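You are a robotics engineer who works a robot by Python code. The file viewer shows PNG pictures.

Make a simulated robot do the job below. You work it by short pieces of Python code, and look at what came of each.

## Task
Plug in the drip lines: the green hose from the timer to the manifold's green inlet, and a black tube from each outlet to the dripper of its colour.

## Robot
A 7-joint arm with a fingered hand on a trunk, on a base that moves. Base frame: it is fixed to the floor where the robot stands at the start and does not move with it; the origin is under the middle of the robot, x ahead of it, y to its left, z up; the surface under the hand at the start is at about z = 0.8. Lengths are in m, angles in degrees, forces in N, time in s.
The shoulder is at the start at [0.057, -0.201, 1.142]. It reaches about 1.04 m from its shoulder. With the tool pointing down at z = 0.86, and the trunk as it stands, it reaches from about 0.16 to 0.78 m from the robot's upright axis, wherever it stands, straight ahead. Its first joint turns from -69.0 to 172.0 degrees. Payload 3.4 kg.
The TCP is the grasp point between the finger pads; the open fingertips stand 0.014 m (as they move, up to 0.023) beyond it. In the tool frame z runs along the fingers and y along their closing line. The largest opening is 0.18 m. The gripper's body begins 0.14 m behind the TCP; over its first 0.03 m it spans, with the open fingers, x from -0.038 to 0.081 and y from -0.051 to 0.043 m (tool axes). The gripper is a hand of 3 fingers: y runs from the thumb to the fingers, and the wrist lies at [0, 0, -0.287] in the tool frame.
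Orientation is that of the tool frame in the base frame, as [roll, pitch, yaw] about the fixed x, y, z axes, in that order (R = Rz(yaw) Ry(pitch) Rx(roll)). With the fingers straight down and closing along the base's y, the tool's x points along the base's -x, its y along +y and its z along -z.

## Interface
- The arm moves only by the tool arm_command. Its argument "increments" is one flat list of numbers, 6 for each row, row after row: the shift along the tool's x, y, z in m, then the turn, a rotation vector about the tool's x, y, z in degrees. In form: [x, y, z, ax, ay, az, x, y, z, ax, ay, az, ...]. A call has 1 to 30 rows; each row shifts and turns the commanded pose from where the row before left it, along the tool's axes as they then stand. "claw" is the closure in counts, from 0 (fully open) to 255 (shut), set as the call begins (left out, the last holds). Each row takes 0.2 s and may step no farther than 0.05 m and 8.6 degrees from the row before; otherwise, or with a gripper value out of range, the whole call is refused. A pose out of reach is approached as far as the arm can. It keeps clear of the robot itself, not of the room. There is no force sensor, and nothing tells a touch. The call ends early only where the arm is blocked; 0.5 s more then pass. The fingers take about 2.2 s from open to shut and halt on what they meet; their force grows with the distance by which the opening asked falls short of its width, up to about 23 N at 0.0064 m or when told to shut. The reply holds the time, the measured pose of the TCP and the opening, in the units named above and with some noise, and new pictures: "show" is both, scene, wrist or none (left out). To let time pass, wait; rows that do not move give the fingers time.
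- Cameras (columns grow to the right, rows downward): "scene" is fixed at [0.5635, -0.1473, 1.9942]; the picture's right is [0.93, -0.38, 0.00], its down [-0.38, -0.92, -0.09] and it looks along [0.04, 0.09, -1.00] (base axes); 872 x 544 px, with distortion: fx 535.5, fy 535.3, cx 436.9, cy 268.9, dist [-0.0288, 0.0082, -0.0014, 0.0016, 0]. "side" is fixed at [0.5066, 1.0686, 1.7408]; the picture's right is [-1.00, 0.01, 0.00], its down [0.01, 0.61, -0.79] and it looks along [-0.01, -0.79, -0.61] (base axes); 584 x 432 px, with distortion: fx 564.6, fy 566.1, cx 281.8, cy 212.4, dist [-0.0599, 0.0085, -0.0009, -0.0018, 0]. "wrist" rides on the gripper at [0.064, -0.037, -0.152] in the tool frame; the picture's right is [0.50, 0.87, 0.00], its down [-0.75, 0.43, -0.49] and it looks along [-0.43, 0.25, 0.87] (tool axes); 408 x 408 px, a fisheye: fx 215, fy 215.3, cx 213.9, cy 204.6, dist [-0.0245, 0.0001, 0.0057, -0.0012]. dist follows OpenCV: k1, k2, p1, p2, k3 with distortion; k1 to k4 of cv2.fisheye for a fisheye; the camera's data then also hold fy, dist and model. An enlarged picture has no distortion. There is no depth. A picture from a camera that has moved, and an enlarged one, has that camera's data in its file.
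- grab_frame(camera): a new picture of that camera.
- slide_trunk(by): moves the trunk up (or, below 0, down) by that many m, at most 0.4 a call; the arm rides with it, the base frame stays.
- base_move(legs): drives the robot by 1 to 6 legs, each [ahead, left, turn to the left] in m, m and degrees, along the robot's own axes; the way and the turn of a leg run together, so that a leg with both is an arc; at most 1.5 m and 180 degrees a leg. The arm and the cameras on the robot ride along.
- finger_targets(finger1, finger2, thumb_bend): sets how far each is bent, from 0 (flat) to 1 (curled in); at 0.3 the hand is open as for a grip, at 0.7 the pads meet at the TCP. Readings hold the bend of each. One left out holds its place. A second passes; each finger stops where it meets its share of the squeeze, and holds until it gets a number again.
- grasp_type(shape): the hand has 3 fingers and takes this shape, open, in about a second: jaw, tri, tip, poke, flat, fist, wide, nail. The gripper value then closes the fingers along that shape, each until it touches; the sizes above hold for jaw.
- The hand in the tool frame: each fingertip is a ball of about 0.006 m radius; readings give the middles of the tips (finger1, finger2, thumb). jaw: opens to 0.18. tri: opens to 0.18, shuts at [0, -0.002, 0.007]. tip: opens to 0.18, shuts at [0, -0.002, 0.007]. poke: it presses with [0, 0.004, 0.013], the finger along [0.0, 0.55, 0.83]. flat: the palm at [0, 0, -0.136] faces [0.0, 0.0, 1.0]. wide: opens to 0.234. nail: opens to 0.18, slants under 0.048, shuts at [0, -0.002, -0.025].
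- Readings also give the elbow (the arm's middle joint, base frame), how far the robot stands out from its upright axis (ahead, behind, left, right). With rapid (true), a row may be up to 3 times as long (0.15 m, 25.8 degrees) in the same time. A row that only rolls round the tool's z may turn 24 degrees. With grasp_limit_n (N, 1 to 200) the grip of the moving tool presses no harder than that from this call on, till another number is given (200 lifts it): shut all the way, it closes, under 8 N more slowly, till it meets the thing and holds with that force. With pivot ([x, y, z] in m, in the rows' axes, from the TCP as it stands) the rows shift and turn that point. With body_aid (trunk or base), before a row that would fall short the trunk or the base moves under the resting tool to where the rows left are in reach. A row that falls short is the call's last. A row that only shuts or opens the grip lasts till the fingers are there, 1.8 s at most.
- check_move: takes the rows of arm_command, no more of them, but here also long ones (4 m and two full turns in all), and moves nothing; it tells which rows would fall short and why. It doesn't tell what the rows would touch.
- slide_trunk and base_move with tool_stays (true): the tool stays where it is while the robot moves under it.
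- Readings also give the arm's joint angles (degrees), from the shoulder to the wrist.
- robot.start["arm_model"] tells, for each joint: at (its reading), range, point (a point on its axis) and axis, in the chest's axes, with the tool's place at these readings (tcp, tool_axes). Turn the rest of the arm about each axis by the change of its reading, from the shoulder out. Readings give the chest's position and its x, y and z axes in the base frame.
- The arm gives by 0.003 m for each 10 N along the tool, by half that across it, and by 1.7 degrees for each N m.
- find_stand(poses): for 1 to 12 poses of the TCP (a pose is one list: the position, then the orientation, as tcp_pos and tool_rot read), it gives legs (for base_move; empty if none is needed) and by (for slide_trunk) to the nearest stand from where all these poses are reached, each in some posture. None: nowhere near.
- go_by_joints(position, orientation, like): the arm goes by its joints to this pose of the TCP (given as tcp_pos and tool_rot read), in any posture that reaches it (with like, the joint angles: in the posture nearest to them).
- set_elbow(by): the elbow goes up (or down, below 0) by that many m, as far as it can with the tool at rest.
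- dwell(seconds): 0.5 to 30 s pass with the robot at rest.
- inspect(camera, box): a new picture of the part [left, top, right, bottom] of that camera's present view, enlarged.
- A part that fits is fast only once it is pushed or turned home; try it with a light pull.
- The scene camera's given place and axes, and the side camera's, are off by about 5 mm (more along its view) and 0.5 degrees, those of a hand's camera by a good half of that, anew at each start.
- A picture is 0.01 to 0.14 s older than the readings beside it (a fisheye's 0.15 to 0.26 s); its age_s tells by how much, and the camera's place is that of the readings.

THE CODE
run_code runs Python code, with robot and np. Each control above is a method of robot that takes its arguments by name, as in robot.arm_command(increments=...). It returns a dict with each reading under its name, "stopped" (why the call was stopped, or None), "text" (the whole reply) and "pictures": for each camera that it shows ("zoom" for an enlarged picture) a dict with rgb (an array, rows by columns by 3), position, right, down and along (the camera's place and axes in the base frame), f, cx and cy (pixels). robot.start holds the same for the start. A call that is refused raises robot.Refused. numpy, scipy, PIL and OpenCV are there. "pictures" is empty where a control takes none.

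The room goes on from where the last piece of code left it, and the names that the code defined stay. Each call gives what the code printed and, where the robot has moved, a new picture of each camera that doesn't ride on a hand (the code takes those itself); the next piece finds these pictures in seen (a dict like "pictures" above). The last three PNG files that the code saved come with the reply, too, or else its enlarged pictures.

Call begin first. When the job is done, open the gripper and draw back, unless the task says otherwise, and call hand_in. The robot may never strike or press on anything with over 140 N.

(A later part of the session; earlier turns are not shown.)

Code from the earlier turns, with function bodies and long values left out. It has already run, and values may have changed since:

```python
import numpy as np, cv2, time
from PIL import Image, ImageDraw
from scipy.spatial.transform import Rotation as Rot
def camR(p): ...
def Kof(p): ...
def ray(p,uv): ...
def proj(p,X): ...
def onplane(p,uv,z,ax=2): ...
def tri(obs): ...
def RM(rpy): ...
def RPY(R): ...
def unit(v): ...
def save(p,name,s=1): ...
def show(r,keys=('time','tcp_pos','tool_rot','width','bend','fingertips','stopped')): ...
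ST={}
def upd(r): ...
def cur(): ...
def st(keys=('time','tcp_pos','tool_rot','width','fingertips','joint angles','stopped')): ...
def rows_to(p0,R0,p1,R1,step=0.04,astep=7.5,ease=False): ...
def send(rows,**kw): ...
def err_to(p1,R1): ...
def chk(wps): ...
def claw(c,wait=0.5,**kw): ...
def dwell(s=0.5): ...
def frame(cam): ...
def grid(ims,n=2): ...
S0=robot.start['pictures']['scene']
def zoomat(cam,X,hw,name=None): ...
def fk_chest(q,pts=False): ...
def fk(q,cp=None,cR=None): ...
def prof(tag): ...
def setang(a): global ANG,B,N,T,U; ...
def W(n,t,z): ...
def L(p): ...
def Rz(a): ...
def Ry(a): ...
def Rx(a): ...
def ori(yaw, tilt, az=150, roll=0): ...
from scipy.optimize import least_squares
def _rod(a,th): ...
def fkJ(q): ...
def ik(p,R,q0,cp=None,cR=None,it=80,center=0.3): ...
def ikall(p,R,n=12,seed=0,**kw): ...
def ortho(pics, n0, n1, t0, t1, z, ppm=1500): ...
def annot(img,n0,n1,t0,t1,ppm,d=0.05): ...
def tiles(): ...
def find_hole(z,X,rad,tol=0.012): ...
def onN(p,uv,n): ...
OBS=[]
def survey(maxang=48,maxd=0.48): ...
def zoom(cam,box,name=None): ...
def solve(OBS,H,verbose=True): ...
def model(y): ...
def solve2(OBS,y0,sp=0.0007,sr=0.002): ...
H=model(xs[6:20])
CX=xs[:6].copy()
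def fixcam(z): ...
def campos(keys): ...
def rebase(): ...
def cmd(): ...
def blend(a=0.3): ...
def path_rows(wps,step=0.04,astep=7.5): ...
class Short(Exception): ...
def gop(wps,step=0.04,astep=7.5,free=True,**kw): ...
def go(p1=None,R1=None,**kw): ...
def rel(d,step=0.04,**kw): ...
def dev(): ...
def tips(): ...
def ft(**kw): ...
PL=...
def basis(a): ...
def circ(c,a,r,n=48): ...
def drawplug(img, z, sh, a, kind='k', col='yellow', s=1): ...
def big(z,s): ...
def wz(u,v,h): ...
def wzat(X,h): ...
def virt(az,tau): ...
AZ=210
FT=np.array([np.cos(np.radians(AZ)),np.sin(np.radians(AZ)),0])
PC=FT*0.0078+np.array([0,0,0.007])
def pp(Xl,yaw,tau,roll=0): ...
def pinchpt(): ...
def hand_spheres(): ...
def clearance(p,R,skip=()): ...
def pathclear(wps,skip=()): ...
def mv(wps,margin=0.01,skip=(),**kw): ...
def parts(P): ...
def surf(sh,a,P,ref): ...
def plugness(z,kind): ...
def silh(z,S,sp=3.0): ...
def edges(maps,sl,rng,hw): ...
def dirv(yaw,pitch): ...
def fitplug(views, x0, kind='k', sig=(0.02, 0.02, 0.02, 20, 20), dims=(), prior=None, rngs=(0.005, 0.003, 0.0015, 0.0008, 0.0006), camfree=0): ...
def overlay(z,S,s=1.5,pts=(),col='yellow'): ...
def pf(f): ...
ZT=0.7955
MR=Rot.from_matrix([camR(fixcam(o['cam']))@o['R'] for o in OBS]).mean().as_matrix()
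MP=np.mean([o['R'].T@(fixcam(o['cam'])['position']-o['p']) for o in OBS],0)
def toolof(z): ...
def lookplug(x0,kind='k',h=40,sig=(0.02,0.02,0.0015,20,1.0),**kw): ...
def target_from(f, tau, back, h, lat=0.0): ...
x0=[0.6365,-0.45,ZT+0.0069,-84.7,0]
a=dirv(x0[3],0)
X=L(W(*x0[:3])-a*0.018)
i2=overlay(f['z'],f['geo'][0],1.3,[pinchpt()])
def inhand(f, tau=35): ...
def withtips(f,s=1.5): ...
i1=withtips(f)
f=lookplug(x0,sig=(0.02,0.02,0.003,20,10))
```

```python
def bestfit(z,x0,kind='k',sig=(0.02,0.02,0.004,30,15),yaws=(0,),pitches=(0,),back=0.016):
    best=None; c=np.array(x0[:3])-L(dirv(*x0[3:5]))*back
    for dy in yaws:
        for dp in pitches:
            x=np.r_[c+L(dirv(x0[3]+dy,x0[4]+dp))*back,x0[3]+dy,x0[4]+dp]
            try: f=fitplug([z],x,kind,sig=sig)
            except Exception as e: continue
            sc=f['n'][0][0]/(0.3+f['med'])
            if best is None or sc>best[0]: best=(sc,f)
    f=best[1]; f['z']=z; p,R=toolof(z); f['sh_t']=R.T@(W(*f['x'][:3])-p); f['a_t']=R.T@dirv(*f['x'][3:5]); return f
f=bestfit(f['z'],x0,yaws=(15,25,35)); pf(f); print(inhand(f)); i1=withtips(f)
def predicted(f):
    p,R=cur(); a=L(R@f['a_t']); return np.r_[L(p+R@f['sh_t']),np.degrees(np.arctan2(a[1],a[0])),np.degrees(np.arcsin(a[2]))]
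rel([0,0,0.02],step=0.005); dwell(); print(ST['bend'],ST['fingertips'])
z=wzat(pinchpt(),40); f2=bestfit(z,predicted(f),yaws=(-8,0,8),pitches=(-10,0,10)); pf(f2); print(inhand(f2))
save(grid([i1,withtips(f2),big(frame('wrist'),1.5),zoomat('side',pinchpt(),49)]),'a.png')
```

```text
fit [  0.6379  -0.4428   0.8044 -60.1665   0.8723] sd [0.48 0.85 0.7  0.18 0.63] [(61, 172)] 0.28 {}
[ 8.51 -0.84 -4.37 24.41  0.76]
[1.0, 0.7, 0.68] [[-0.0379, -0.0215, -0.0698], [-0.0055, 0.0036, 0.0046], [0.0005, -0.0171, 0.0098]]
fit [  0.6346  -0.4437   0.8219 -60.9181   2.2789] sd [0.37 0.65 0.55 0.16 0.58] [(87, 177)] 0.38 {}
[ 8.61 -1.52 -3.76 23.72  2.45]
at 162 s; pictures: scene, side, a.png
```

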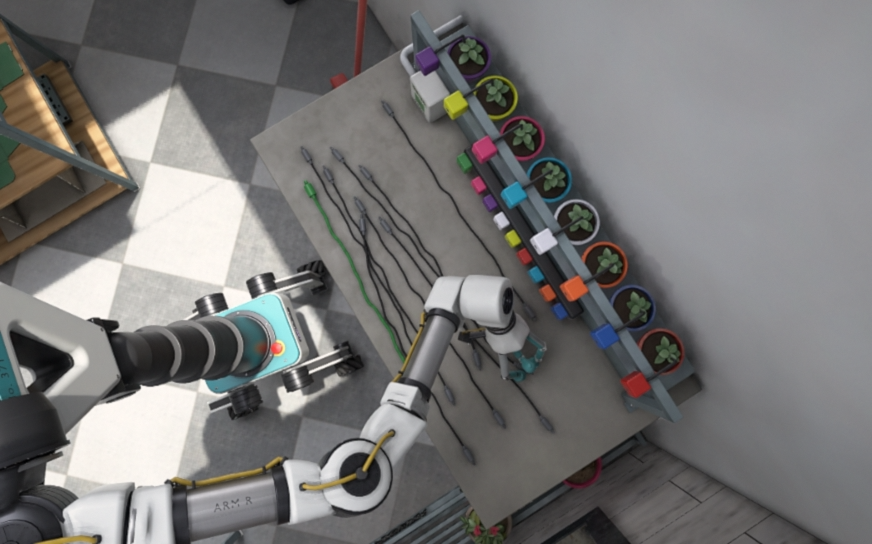

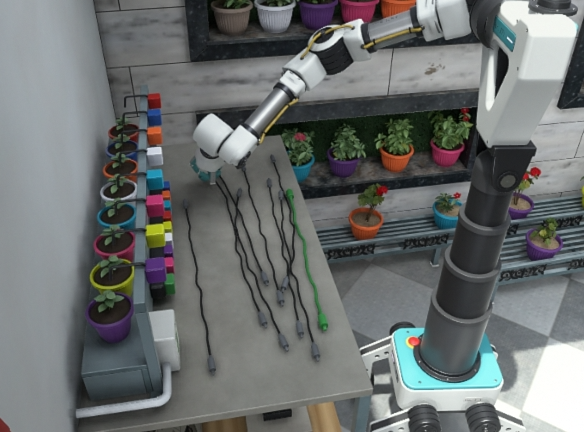

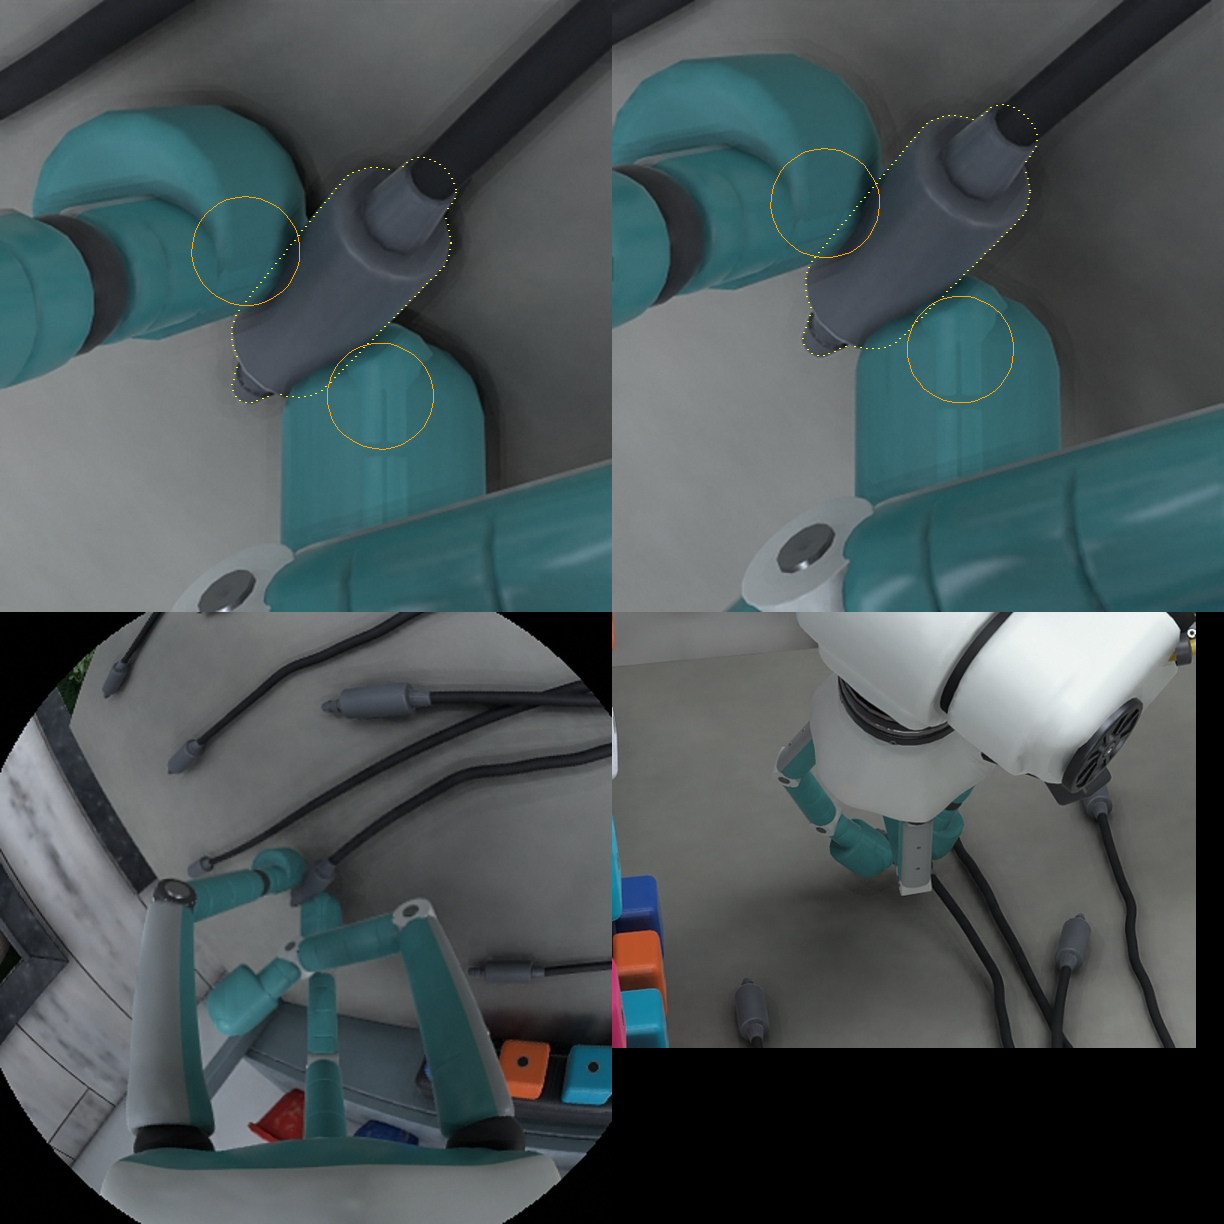

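```python
mv([pp((0.635,-0.47,0.90),-80,35),pp((0.63,-0.52,1.03),-24,35)],step=0.02,astep=5); dwell(1); print(ST['bend'],ST['fingertips'])
z=wzat(pinchpt(),40); f3=bestfit(z,predicted(f2),yaws=(-8,0,8),pitches=(-10,0,10,25),sig=(0.01,0.01,0.01,30,30)); pf(f3); print(inhand(f3))
save(grid([withtips(f3),zoomat('side',pinchpt(),49)]),'a.png'); zoom('side',[130,40,370,330],'b.png')
```

```text
[1.0, 0.7, 0.68] [[-0.0379, -0.0215, -0.0698], [-0.006, 0.0025, 0.0052], [0.0, -0.0179, 0.0108]]
fit [ 0.6329 -0.5178  1.034  -1.0862 41.5215] sd [6.78 1.99 7.31 6.42 7.78] [(12, 231)] 0.18 {}
[ 1.81  4.3   2.7  23.08 41.54]
at 167 s; pictures: scene, side, a.png, b.png
```

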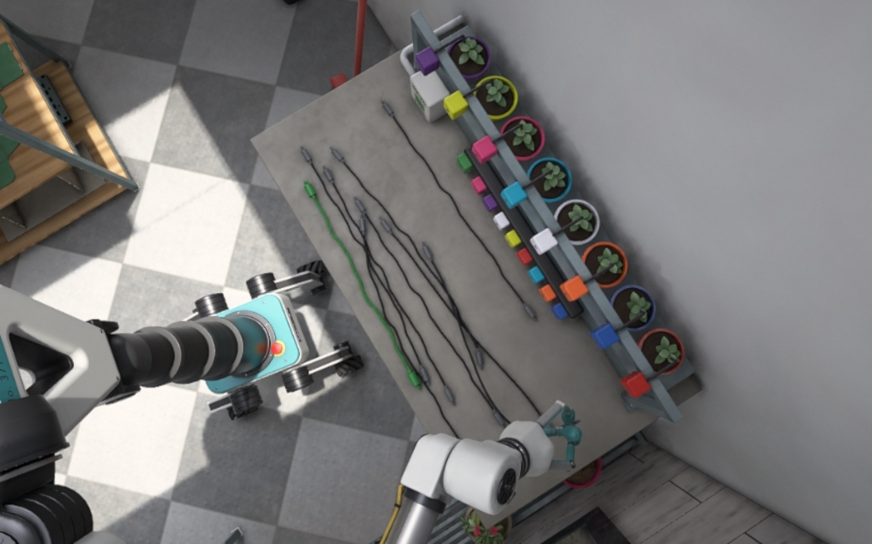

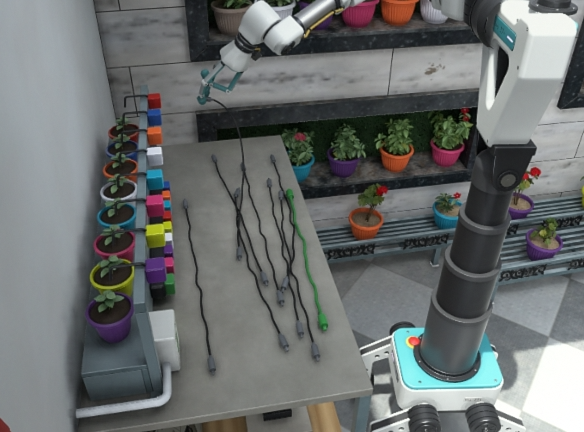

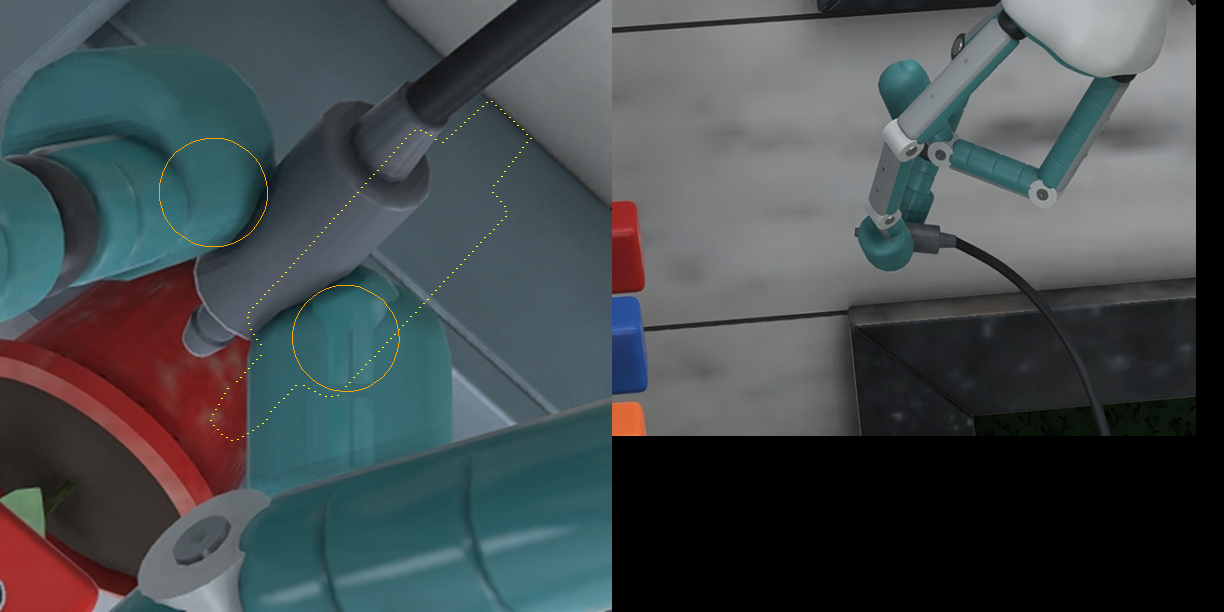

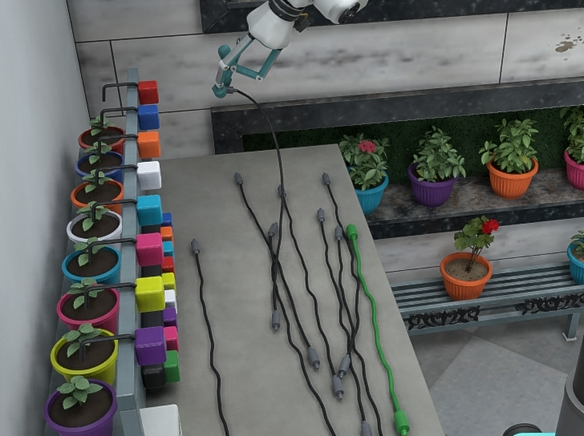

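```python
mv([pp((0.65,-0.49,0.88),-65,35),pp((0.665,-0.48,0.83),-65,35)],step=0.02,astep=5)
mv(pp((0.665,-0.48,0.81),-65,35),margin=-0.02,step=0.005); dwell()
ft(finger2=0.6,thumb_bend=0.6); dwell(); print(ST['bend'],ST['fingertips'])
rel([0,0,0.07],step=0.02); dwell()
w=fixcam(frame('wrist')); z=wz(214,195,50); f_={'z':z,'geo':[None]}; i1=withtips(f_)
ft(finger2=0.5,thumb_bend=0.5); ft(finger1=0.5); ft(finger1=0.5); ft(thumb_bend=1.0); ft(thumb_bend=1.0); ft(finger1=0.63,finger2=0.63); print(ST['bend'],ST['fingertips'])
def withtips(f,s=1.5):
    z=f['z']; im=Image.fromarray(overlay(z,f['geo'][0],s)); d=ImageDraw.Draw(im); p,R=toolof(z)
    for t in ST['fingertips']:
        X=p+R@t; c=proj(z,circ(X,X-z['position'],0.006)); d.line([tuple((q+.5)*s-.5) for q in c],fill='orange')
    return np.array(im)
z=wz(214,195,50); i2=withtips({'z':z,'geo':[None]})
save(grid([i1,i2]),'a.png')
```

```text
[1.0, 0.6, 0.6] [[-0.0379, -0.0215, -0.0698], [-0.0258, 0.0136, 0.0069], [0.0001, -0.0293, 0.0069]]
[0.63, 0.63, 1.0] [[0.0198, 0.0104, 0.0067], [-0.0202, 0.0111, 0.0082], [0.0003, 0.0535, -0.0381]]
at 183 s; pictures: scene, side, a.png
```

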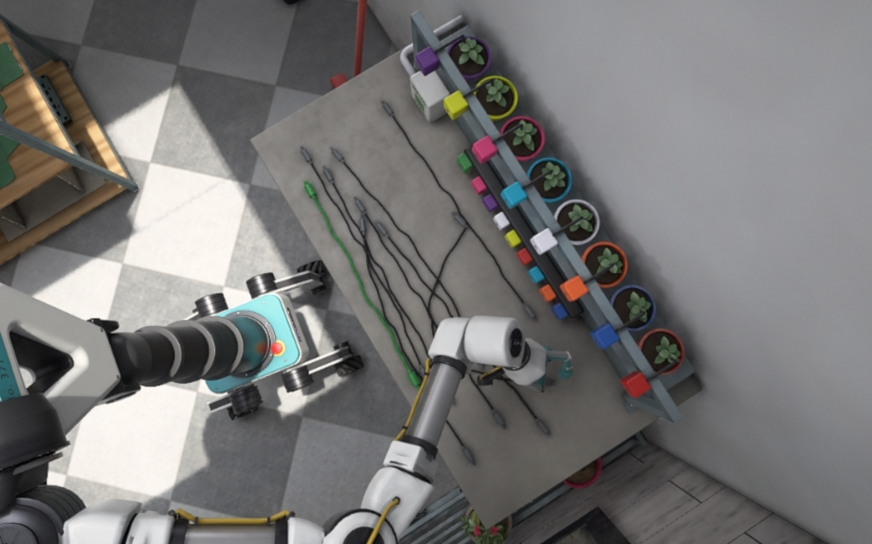

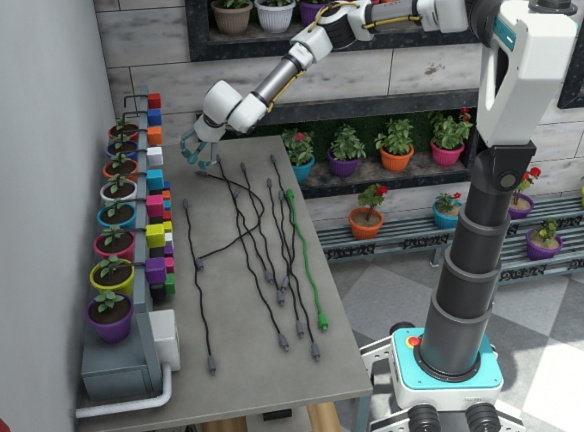

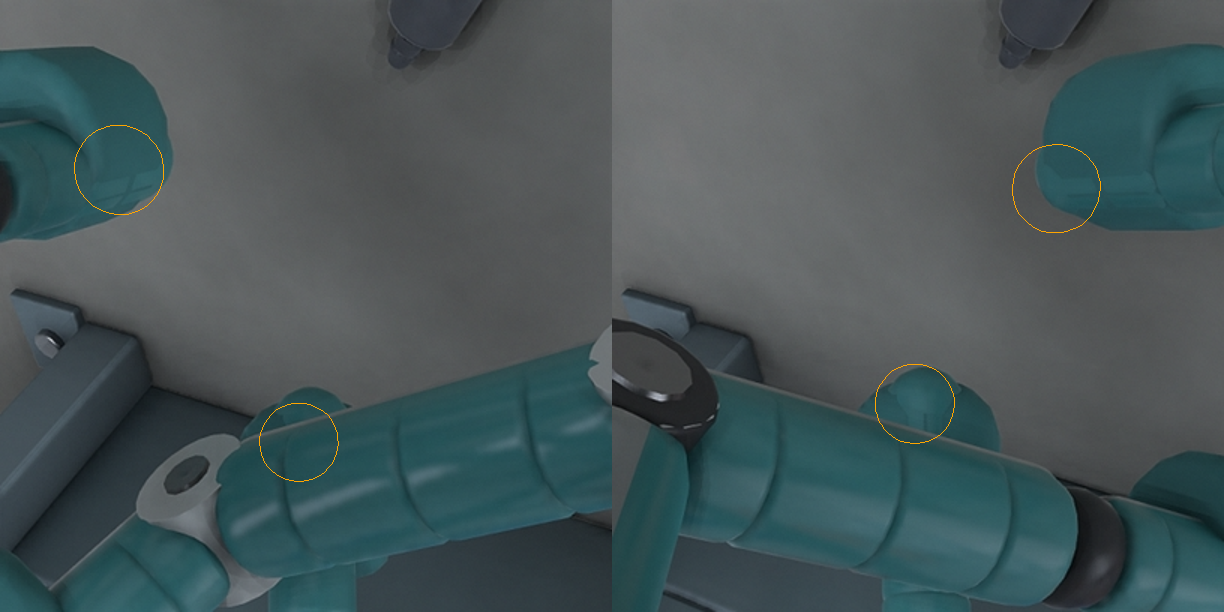

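```python
def setaz(a):
    global AZ,FT,PC
    AZ=a; FT=np.array([np.cos(np.radians(AZ)),np.sin(np.radians(AZ)),0]); PC=FT*0.0078+np.array([0,0,0.007])
mv(pp((0.58,-0.62,1.0),-20,35)); setaz(90); mv(pp((0.58,-0.66,1.0),0,35)); st()
so=[]; ims=[]
for k in H:
    z=zoomat('scene',H[k],73); u=proj(z,H[k]); c=np.round(u).astype(int); ims.append(cv2.resize(np.pad(z['rgb'],((60,60),(60,60),(0,0)))[c[1]:c[1]+120,c[0]:c[0]+120],None,fx=2,fy=2,interpolation=cv2.INTER_CUBIC)); so.append((k,z,c))
save(grid(ims,6),'a.png')
```

```text
{'time': 188.2, 'tcp_pos': [0.6738, -0.5538, 1.0008], 'tool_rot': [145.0, 0.0, 99.6], 'width': 0.0499, 'fingertips': [[0.0198, 0.0104, 0.0067], [-0.0189, 0.0117, 0.0084], [0.0003, 0.0535, -0.0381]], 'joint angles': [78.4, 74.2, -95.0, 87.9, 82.5, -38.7, 7.3], 'stopped': None}
at 188 s; pictures: scene, side, a.png
```

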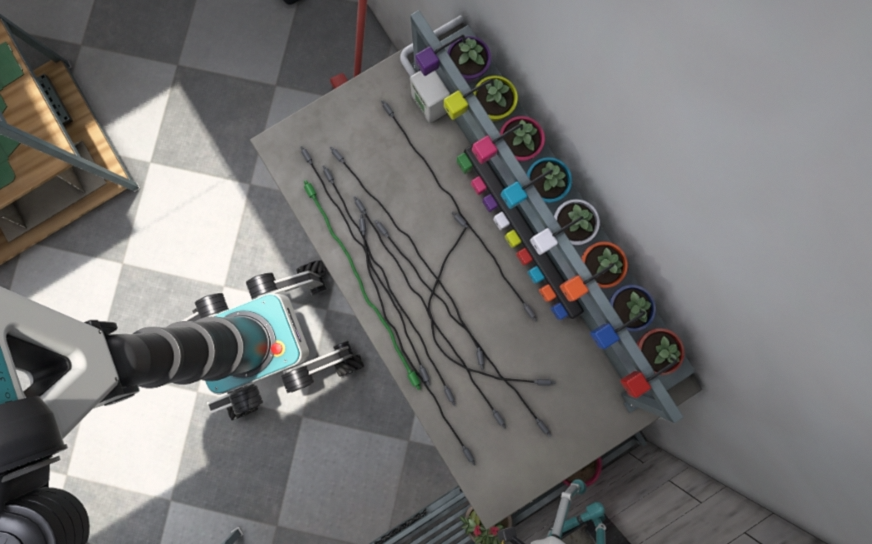

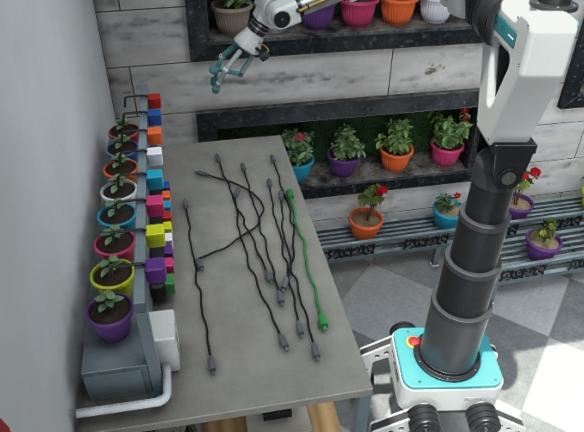

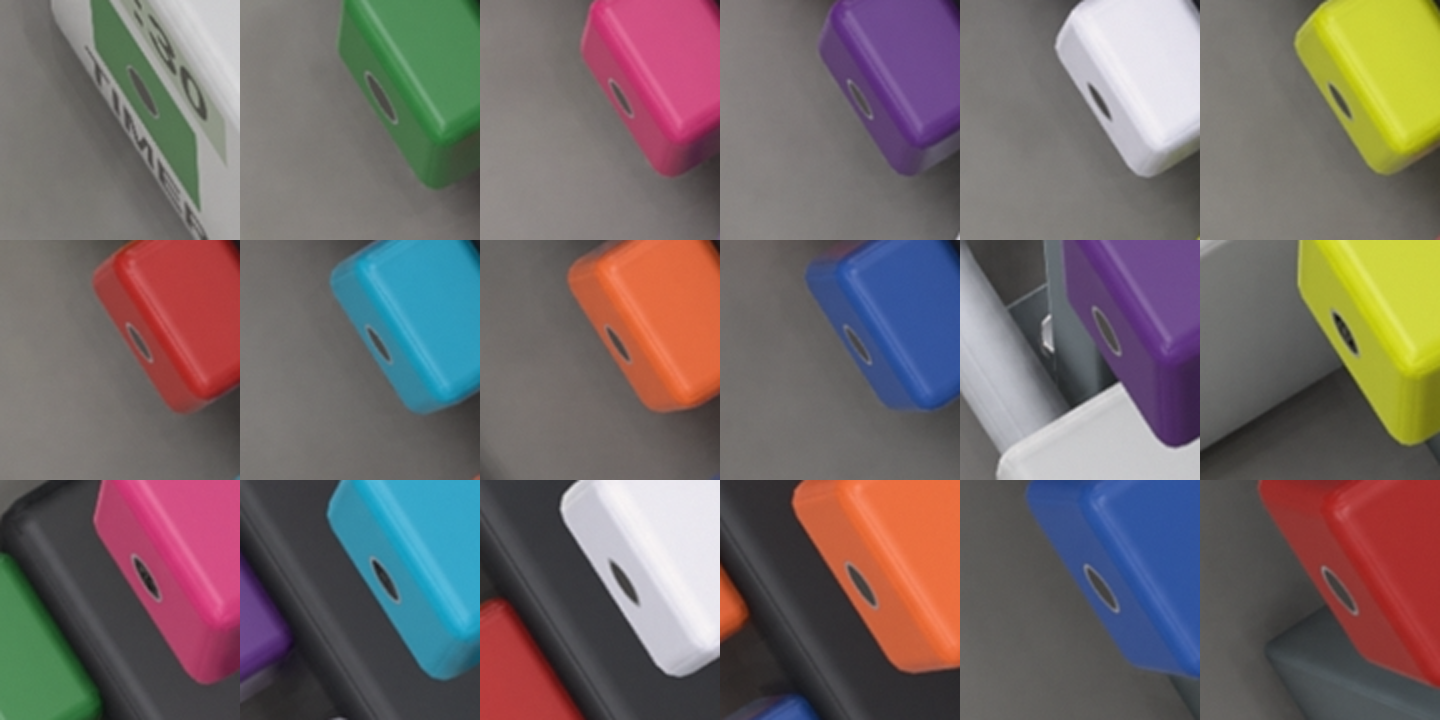

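```python
clk=[(143,91),(382,98),(622,98),(861,99),(1100,101),(1340,101),(139,343),(379,344),(619,344),(858,344),(1107,331),(1346,334),(147,578),(385,580),(624,582),(862,586),(1101,588),(1340,590)]
dcs=[];Xs=[]
for i,((k,z,c),(u,v)) in enumerate(zip(so,clk)):
    uv=np.array([(u-240*(i%6)+.5)/2-.5-60,(v-240*(i//6)+.5)/2-.5-60])+c; dcs.append(camR(z)@ray(z,uv)); Xs.append(H[k])
dcs=np.array(dcs);Xs=np.array(Xs)
def rs(x):
    c=Rot.from_rotvec(x[3:]).apply((Xs-S0['position'])@camR(S0).T-x[:3]); return np.r_[(c-dcs*np.sum(c*dcs,1)[:,None]).ravel()/0.0003,x[:3]/0.006,x[3:]/0.009]
s=least_squares(rs,np.zeros(6),x_scale='jac'); CXS={'wrist':CX,'scene':s.x,'side':np.zeros(6)}; print(s.x[:3],np.degrees(s.x[3:]),np.abs(s.fun[:-6]).max()*0.3)
lib11=r'''
def fixc(z,cam):
    c=CXS[cam]; z=dict(z); Rc=camR(z); z['position']=np.array(z['position'])+Rc.T@c[:3]; Rn=Rot.from_rotvec(c[3:6]).as_matrix()@Rc
    z['right'],z['down'],z['along']=Rn; return z
def zat(cam,X,hw): return fixc(zoomat(cam,X,hw),cam)
def topview(name='top.png',box=(0.36,0.80,-0.70,0.36),ppm=1450,z=0.802):
    T_=[fixc(zoom('scene',b),'scene') for b in ([230,30,570,242],[270,170,630,395],[350,320,710,544])]
    img=annot(ortho(T_,*box,z,ppm),*box,ppm); save(img,name); return img
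def topzoom(n,t,r=0.07,ppm=4000,z=0.802):
    Z=zat('scene',W(n,t,z),max(73,r*1100)); b=(n-r,n+r,t-r,t+r); return annot(ortho([Z],*b,z,ppm),*b,ppm,0.02),Z
'''
open('lib11.py','w').write(lib11); exec(lib11)
topview();
```

```text
[-0.0025 -0.0001  0.0022] [0.1967 0.0271 0.1985] 0.2714640877570784
at 188 s; pictures: top.png
```

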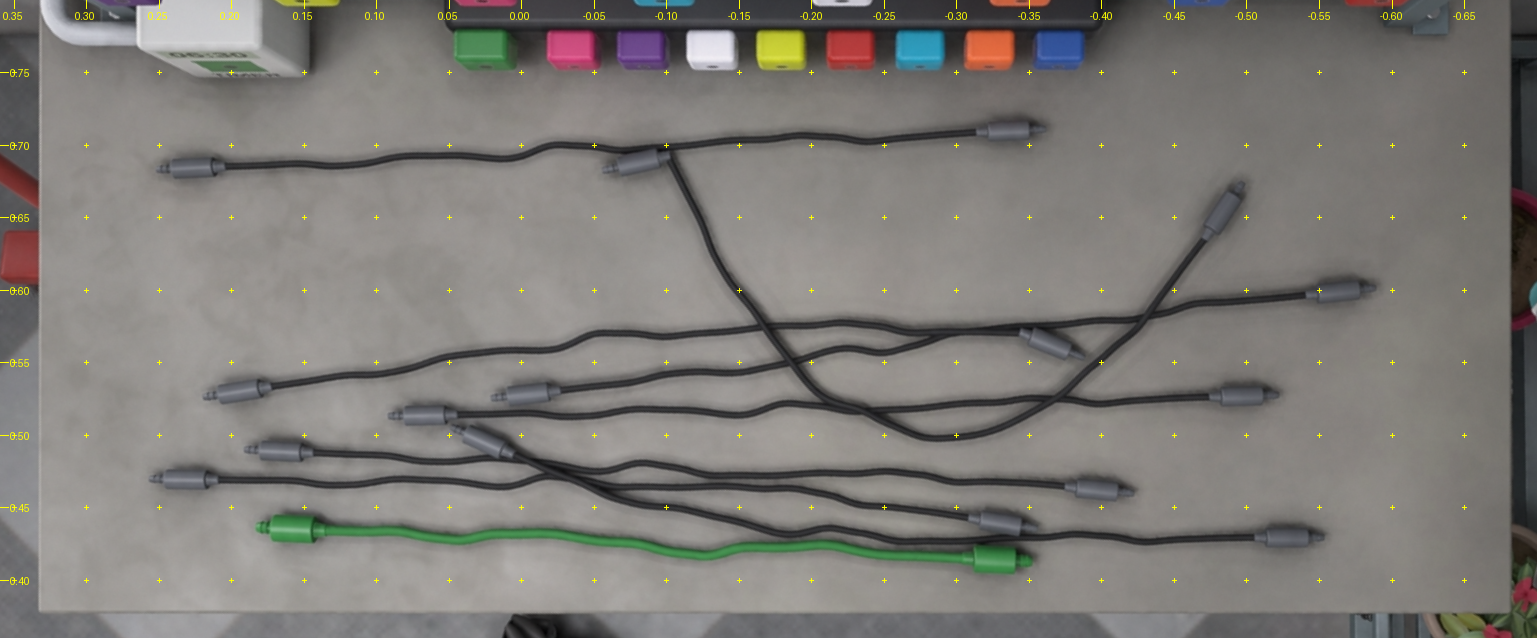

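```python
def scenefit(n,t,yaw,kind='k',z0=None):
    # n,t: middle of the body
    z0=ZT+PL[kind]['R'] if z0 is None else z0
    Z=zat('scene',W(n,t,z0),73); s=L(W(n,t,z0)+dirv(yaw,0)*PL[kind]['Lb']/2)
    f=fitplug([Z],[*s,yaw,0],kind,sig=(0.01,0.01,0.0005,15,0.5),rngs=(0.005,0.003,0.0015,0.001)); f['z']=Z; return f
fs=scenefit(0.653,-0.484,-34); pf(fs); x0=fs['x'].copy()
X=L(W(*x0[:3])-dirv(x0[3],0)*0.021)
mv([pp((X[0]-0.02,X[1],0.90),x0[3],35),pp((X[0],X[1],0.825),x0[3],35)],margin=0.005); dwell()
f=lookplug(x0); pf(f); print(inhand(f))
mv(target_from(f,35,0.022,0.008),margin=-0.02); dwell(); f=lookplug(x0); print(inhand(f),dev(),L(pinchpt())); i1=withtips(f)
mv(target_from(f,35,0.022,0.0035),margin=-0.02,free=False); dwell(); f=lookplug(x0); print(inhand(f),dev(),L(pinchpt()),ST['fingertips']); i2=withtips(f)
save(grid([i1,i2,zat('side',pinchpt(),49),zat('scene',pinchpt(),72)]),'a.png')
```

```text
fit [  0.6647  -0.4909   0.8024 -33.7499  -0.0457] sd [0.15 0.16 0.5  0.26 0.5 ] [(133, 199)] 0.34 {}
fit [  0.6677  -0.4937   0.802  -33.3177  -1.1728] sd [0.78 1.17 1.01 0.4  0.57] [(74, 179)] 0.25 {}
[ 25.51   0.08 -21.18   0.39  -1.35]
[22.34  1.86 -8.08  0.11 -1.92] [-1.  -0.8 -0.9] [ 0.6492 -0.4821  0.8107]
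[23.82 -0.65 -3.96 -0.14 -1.37] [-2.1 -0.  -1.2] [ 0.6493 -0.48    0.8058] [[0.0198, 0.0104, 0.0067], [-0.0189, 0.0117, 0.0084], [0.0003, 0.0535, -0.0381]]
at 193 s; pictures: scene, side, a.png
```

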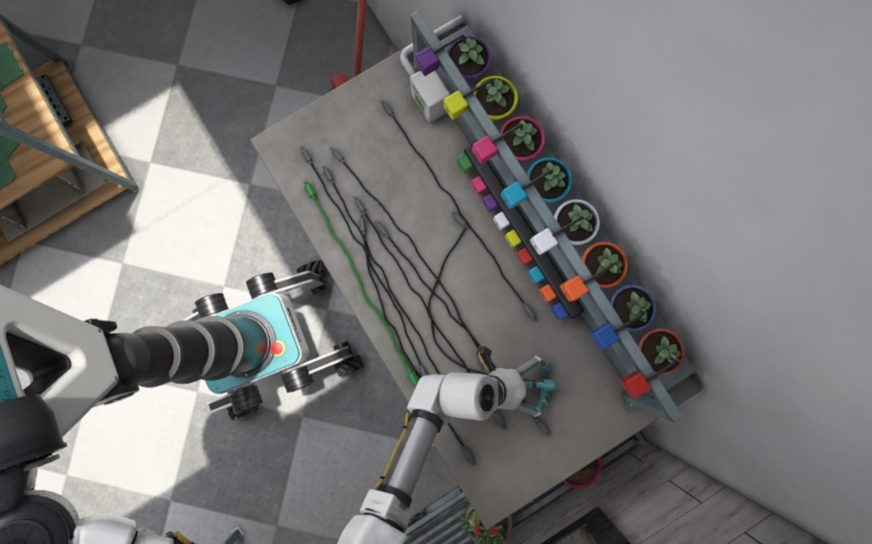

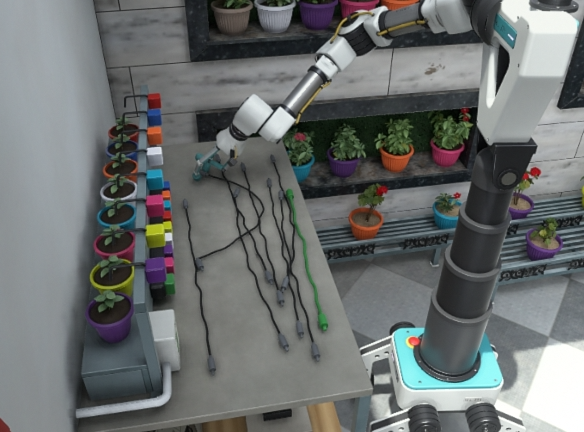

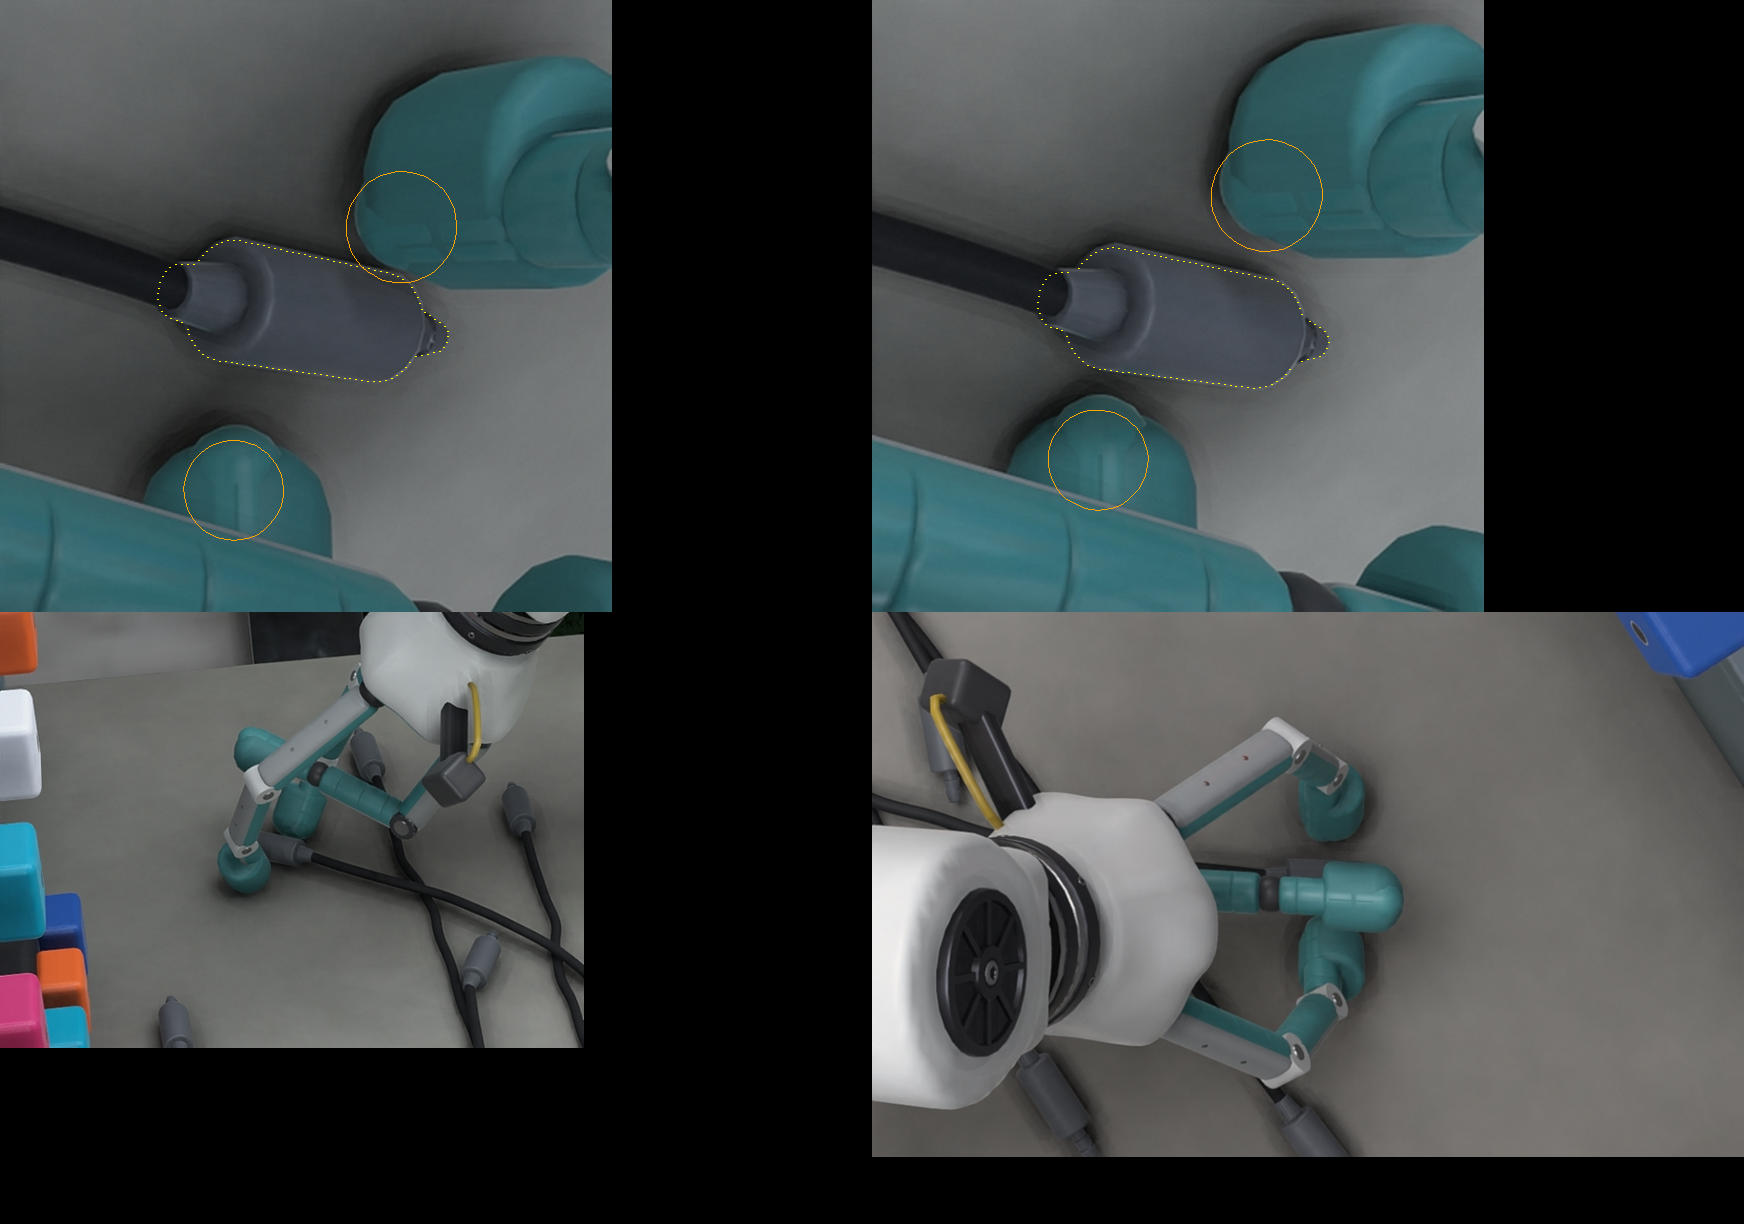

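```python
MP0=MP.copy(); MP=MP0+MR.T@np.array([-0.0007,0.0017,0]); print(MP)
f=lookplug(x0); print(inhand(f))
mv(target_from(f,35,0.022,0.0025),margin=-0.02,free=False); dwell(); f=lookplug(x0); print(inhand(f),dev(),L(pinchpt()),ST['fingertips'])
ims=[withtips(f,1.1)]
for b in [0.65,0.66,0.67,0.68,0.69]:
    ft(finger1=b,finger2=b); dwell(0.5); z=wzat(pinchpt(),40); f=bestfit(z,f['x'],yaws=(-6,0,6)); print(b,ST['bend'],ST['fingertips'][:2],inhand(f),f['n'],dev()); ims.append(withtips(f,1.1))
save(grid(ims,3),'a.png')
```

```text
[ 0.062  -0.038  -0.1558]
[24.03 -2.54 -3.58 -0.07 -1.33]
[20.59  0.31 -2.37 -0.28 -1.83] [-0.6  0.7  0. ] [ 0.6512 -0.4824  0.8058] [[0.0198, 0.0104, 0.0067], [-0.0193, 0.0115, 0.0068], [0.0003, 0.0535, -0.0381]]
0.65 [0.65, 0.65, 1.0] [[0.0123, 0.011, 0.0089], [-0.0144, 0.0092, 0.0077]] [20.8  -3.99 -3.96 -2.57 -2.23] [(54, 171)] [-1.5  0.2  2.5]
0.66 [0.65, 0.63, 1.0] [[0.0132, 0.0127, 0.0067], [-0.0187, 0.0087, 0.0055]] [19.6  -2.56 -1.64 -0.62 -2.03] [(73, 172)] [-0.8  0.3 -0.6]
0.67 [0.66, 0.67, 1.0] [[0.012, 0.0068, 0.008], [-0.0111, 0.0081, 0.0089]] [17.3  -8.28 -4.18 -6.47 -2.52] [(39, 166)] [-0.4  1.9  3.5]
0.68 [0.68, 0.68, 1.0] [[0.0135, 0.0009, 0.0047], [-0.0074, 0.0077, 0.0091]] [ 18.85  -9.46  -4.36 -12.34  -2.42] [(0, 161)] [-1.8 -1.8  5. ]
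0.69 [0.69, 0.64, 1.0] [[0.0049, 0.0071, 0.0084], [-0.0157, 0.008, 0.0086]] [ 19.63 -13.96  -6.21 -23.57  -0.33] [(32, 161)] [0.5 1.6 4.3]
at 209 s; pictures: scene, side, a.png
```

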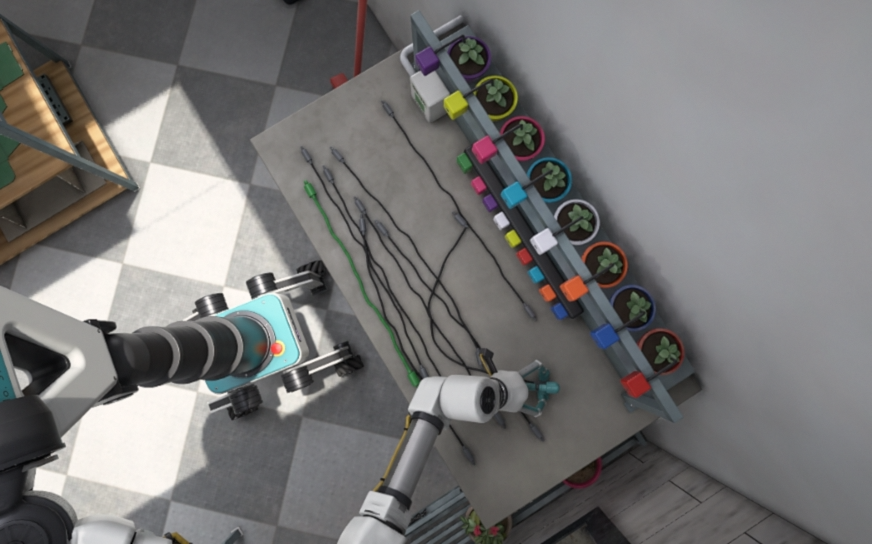

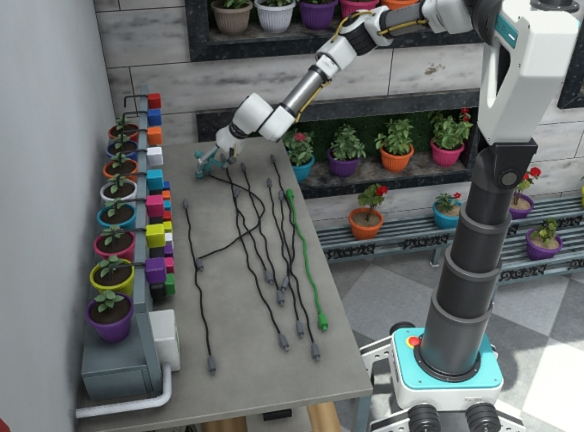

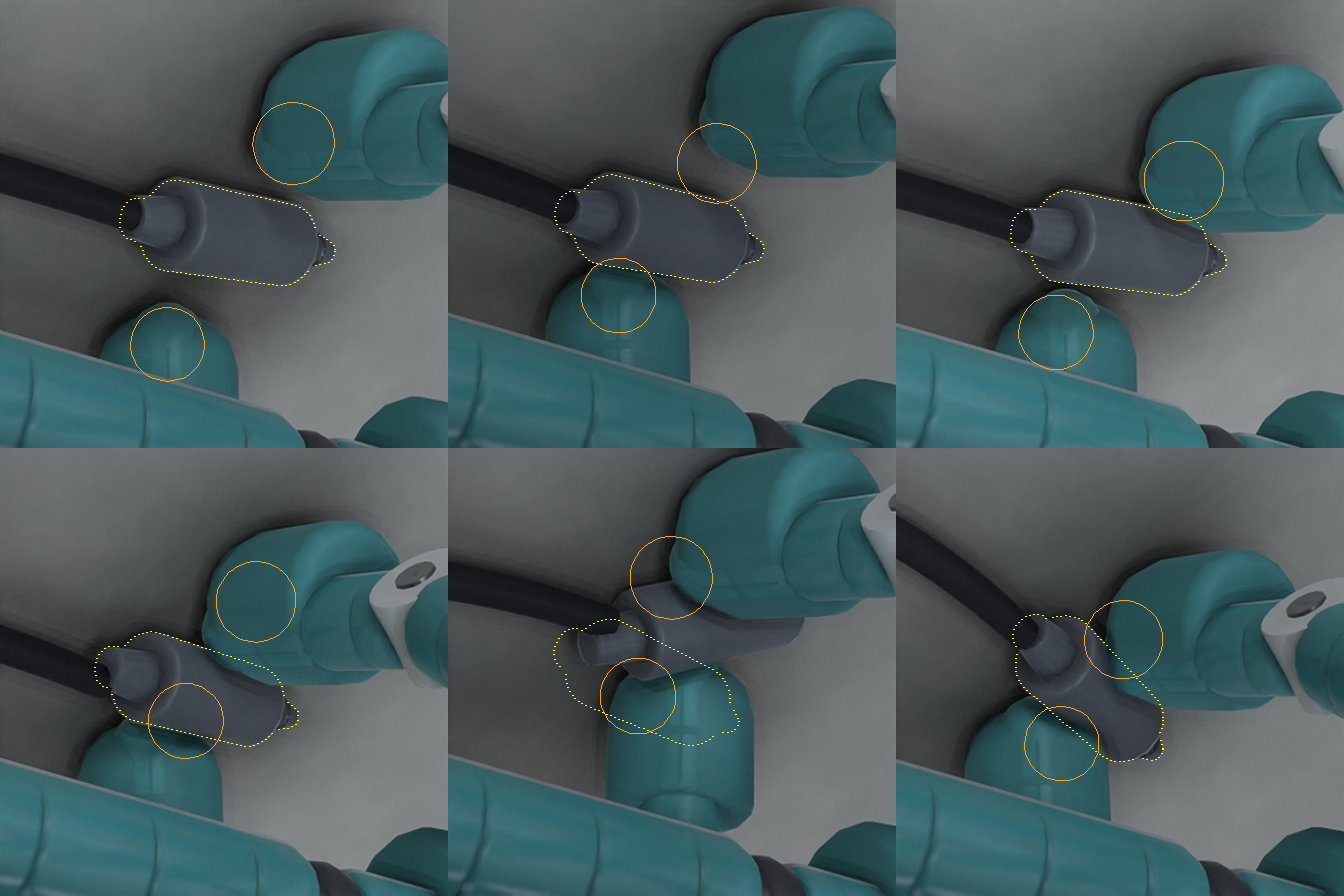

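```python
for i in range(5):
    dwell(0.5); print(ST['time'],ST['bend'],ST['fingertips'],dev())
rel([0,0,0.003],free=False)
for i in range(4):
    dwell(0.5); print(ST['time'],ST['bend'],ST['fingertips'],dev())
z=wzat(pinchpt(),40); i1=withtips({'z':z,'geo':[None]})
ft(finger1=0.6,finger2=0.6); print(ST['time'],ST['bend'],ST['fingertips'],dev()); dwell(); 
z=wzat(pinchpt(),40); i2=withtips({'z':z,'geo':[None]})
save(grid([i1,i2]),'a.png')
```

```text
211.7 [0.69, 0.69, 1.0] [[0.0118, -0.001, 0.0057], [-0.0116, -0.0021, 0.0055], [0.0003, 0.0535, -0.0381]] [ 1.3 -1.7  7. ]
212.3 [0.68, 0.69, 1.0] [[0.0061, 0.0105, 0.0091], [-0.0113, -0.0034, 0.0048], [0.0003, 0.0535, -0.0381]] [ 1.5 -2.   6.9]
213.0 [0.7, 0.7, 1.0] [[0.0055, 0.0005, 0.0074], [-0.0098, -0.0017, 0.0052], [0.0003, 0.0535, -0.0381]] [ 0.1 -1.3  5.4]
213.7 [0.67, 0.7, 1.0] [[0.0125, 0.0048, 0.0064], [-0.0098, -0.0017, 0.0052], [0.0003, 0.0535, -0.0381]] [-0.1 -1.7  5.2]
214.3 [0.69, 0.7, 1.0] [[0.008, 0.0041, 0.0072], [-0.0098, -0.0017, 0.0052], [0.0003, 0.0535, -0.0381]] [-0.1 -1.7  5.2]
215.7 [0.69, 0.7, 1.0] [[0.008, 0.0041, 0.0072], [-0.008, -0.0031, 0.0049], [0.0003, 0.0535, -0.0381]] [-0.1 -1.4  2.9]
216.3 [0.69, 0.7, 1.0] [[0.008, 0.0041, 0.0072], [-0.008, -0.0031, 0.0049], [0.0003, 0.0535, -0.0381]] [-0.1 -1.4  2.9]
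216.8 [0.69, 0.7, 1.0] [[0.008, 0.0041, 0.0072], [-0.008, -0.0031, 0.0049], [0.0003, 0.0535, -0.0381]] [-0.1 -1.5  2.9]
217.4 [0.69, 0.71, 1.0] [[0.008, 0.0041, 0.0072], [-0.008, -0.0031, 0.0049], [0.0003, 0.0535, -0.0381]] [-0.1 -1.5  2.9]
218.6 [0.6, 0.6, 1.0] [[0.0232, 0.014, 0.0078], [-0.0259, 0.0134, 0.0075], [0.0003, 0.0535, -0.0381]] [-1.2  0.7  0. ]
at 219 s; pictures: scene, side, a.png
```

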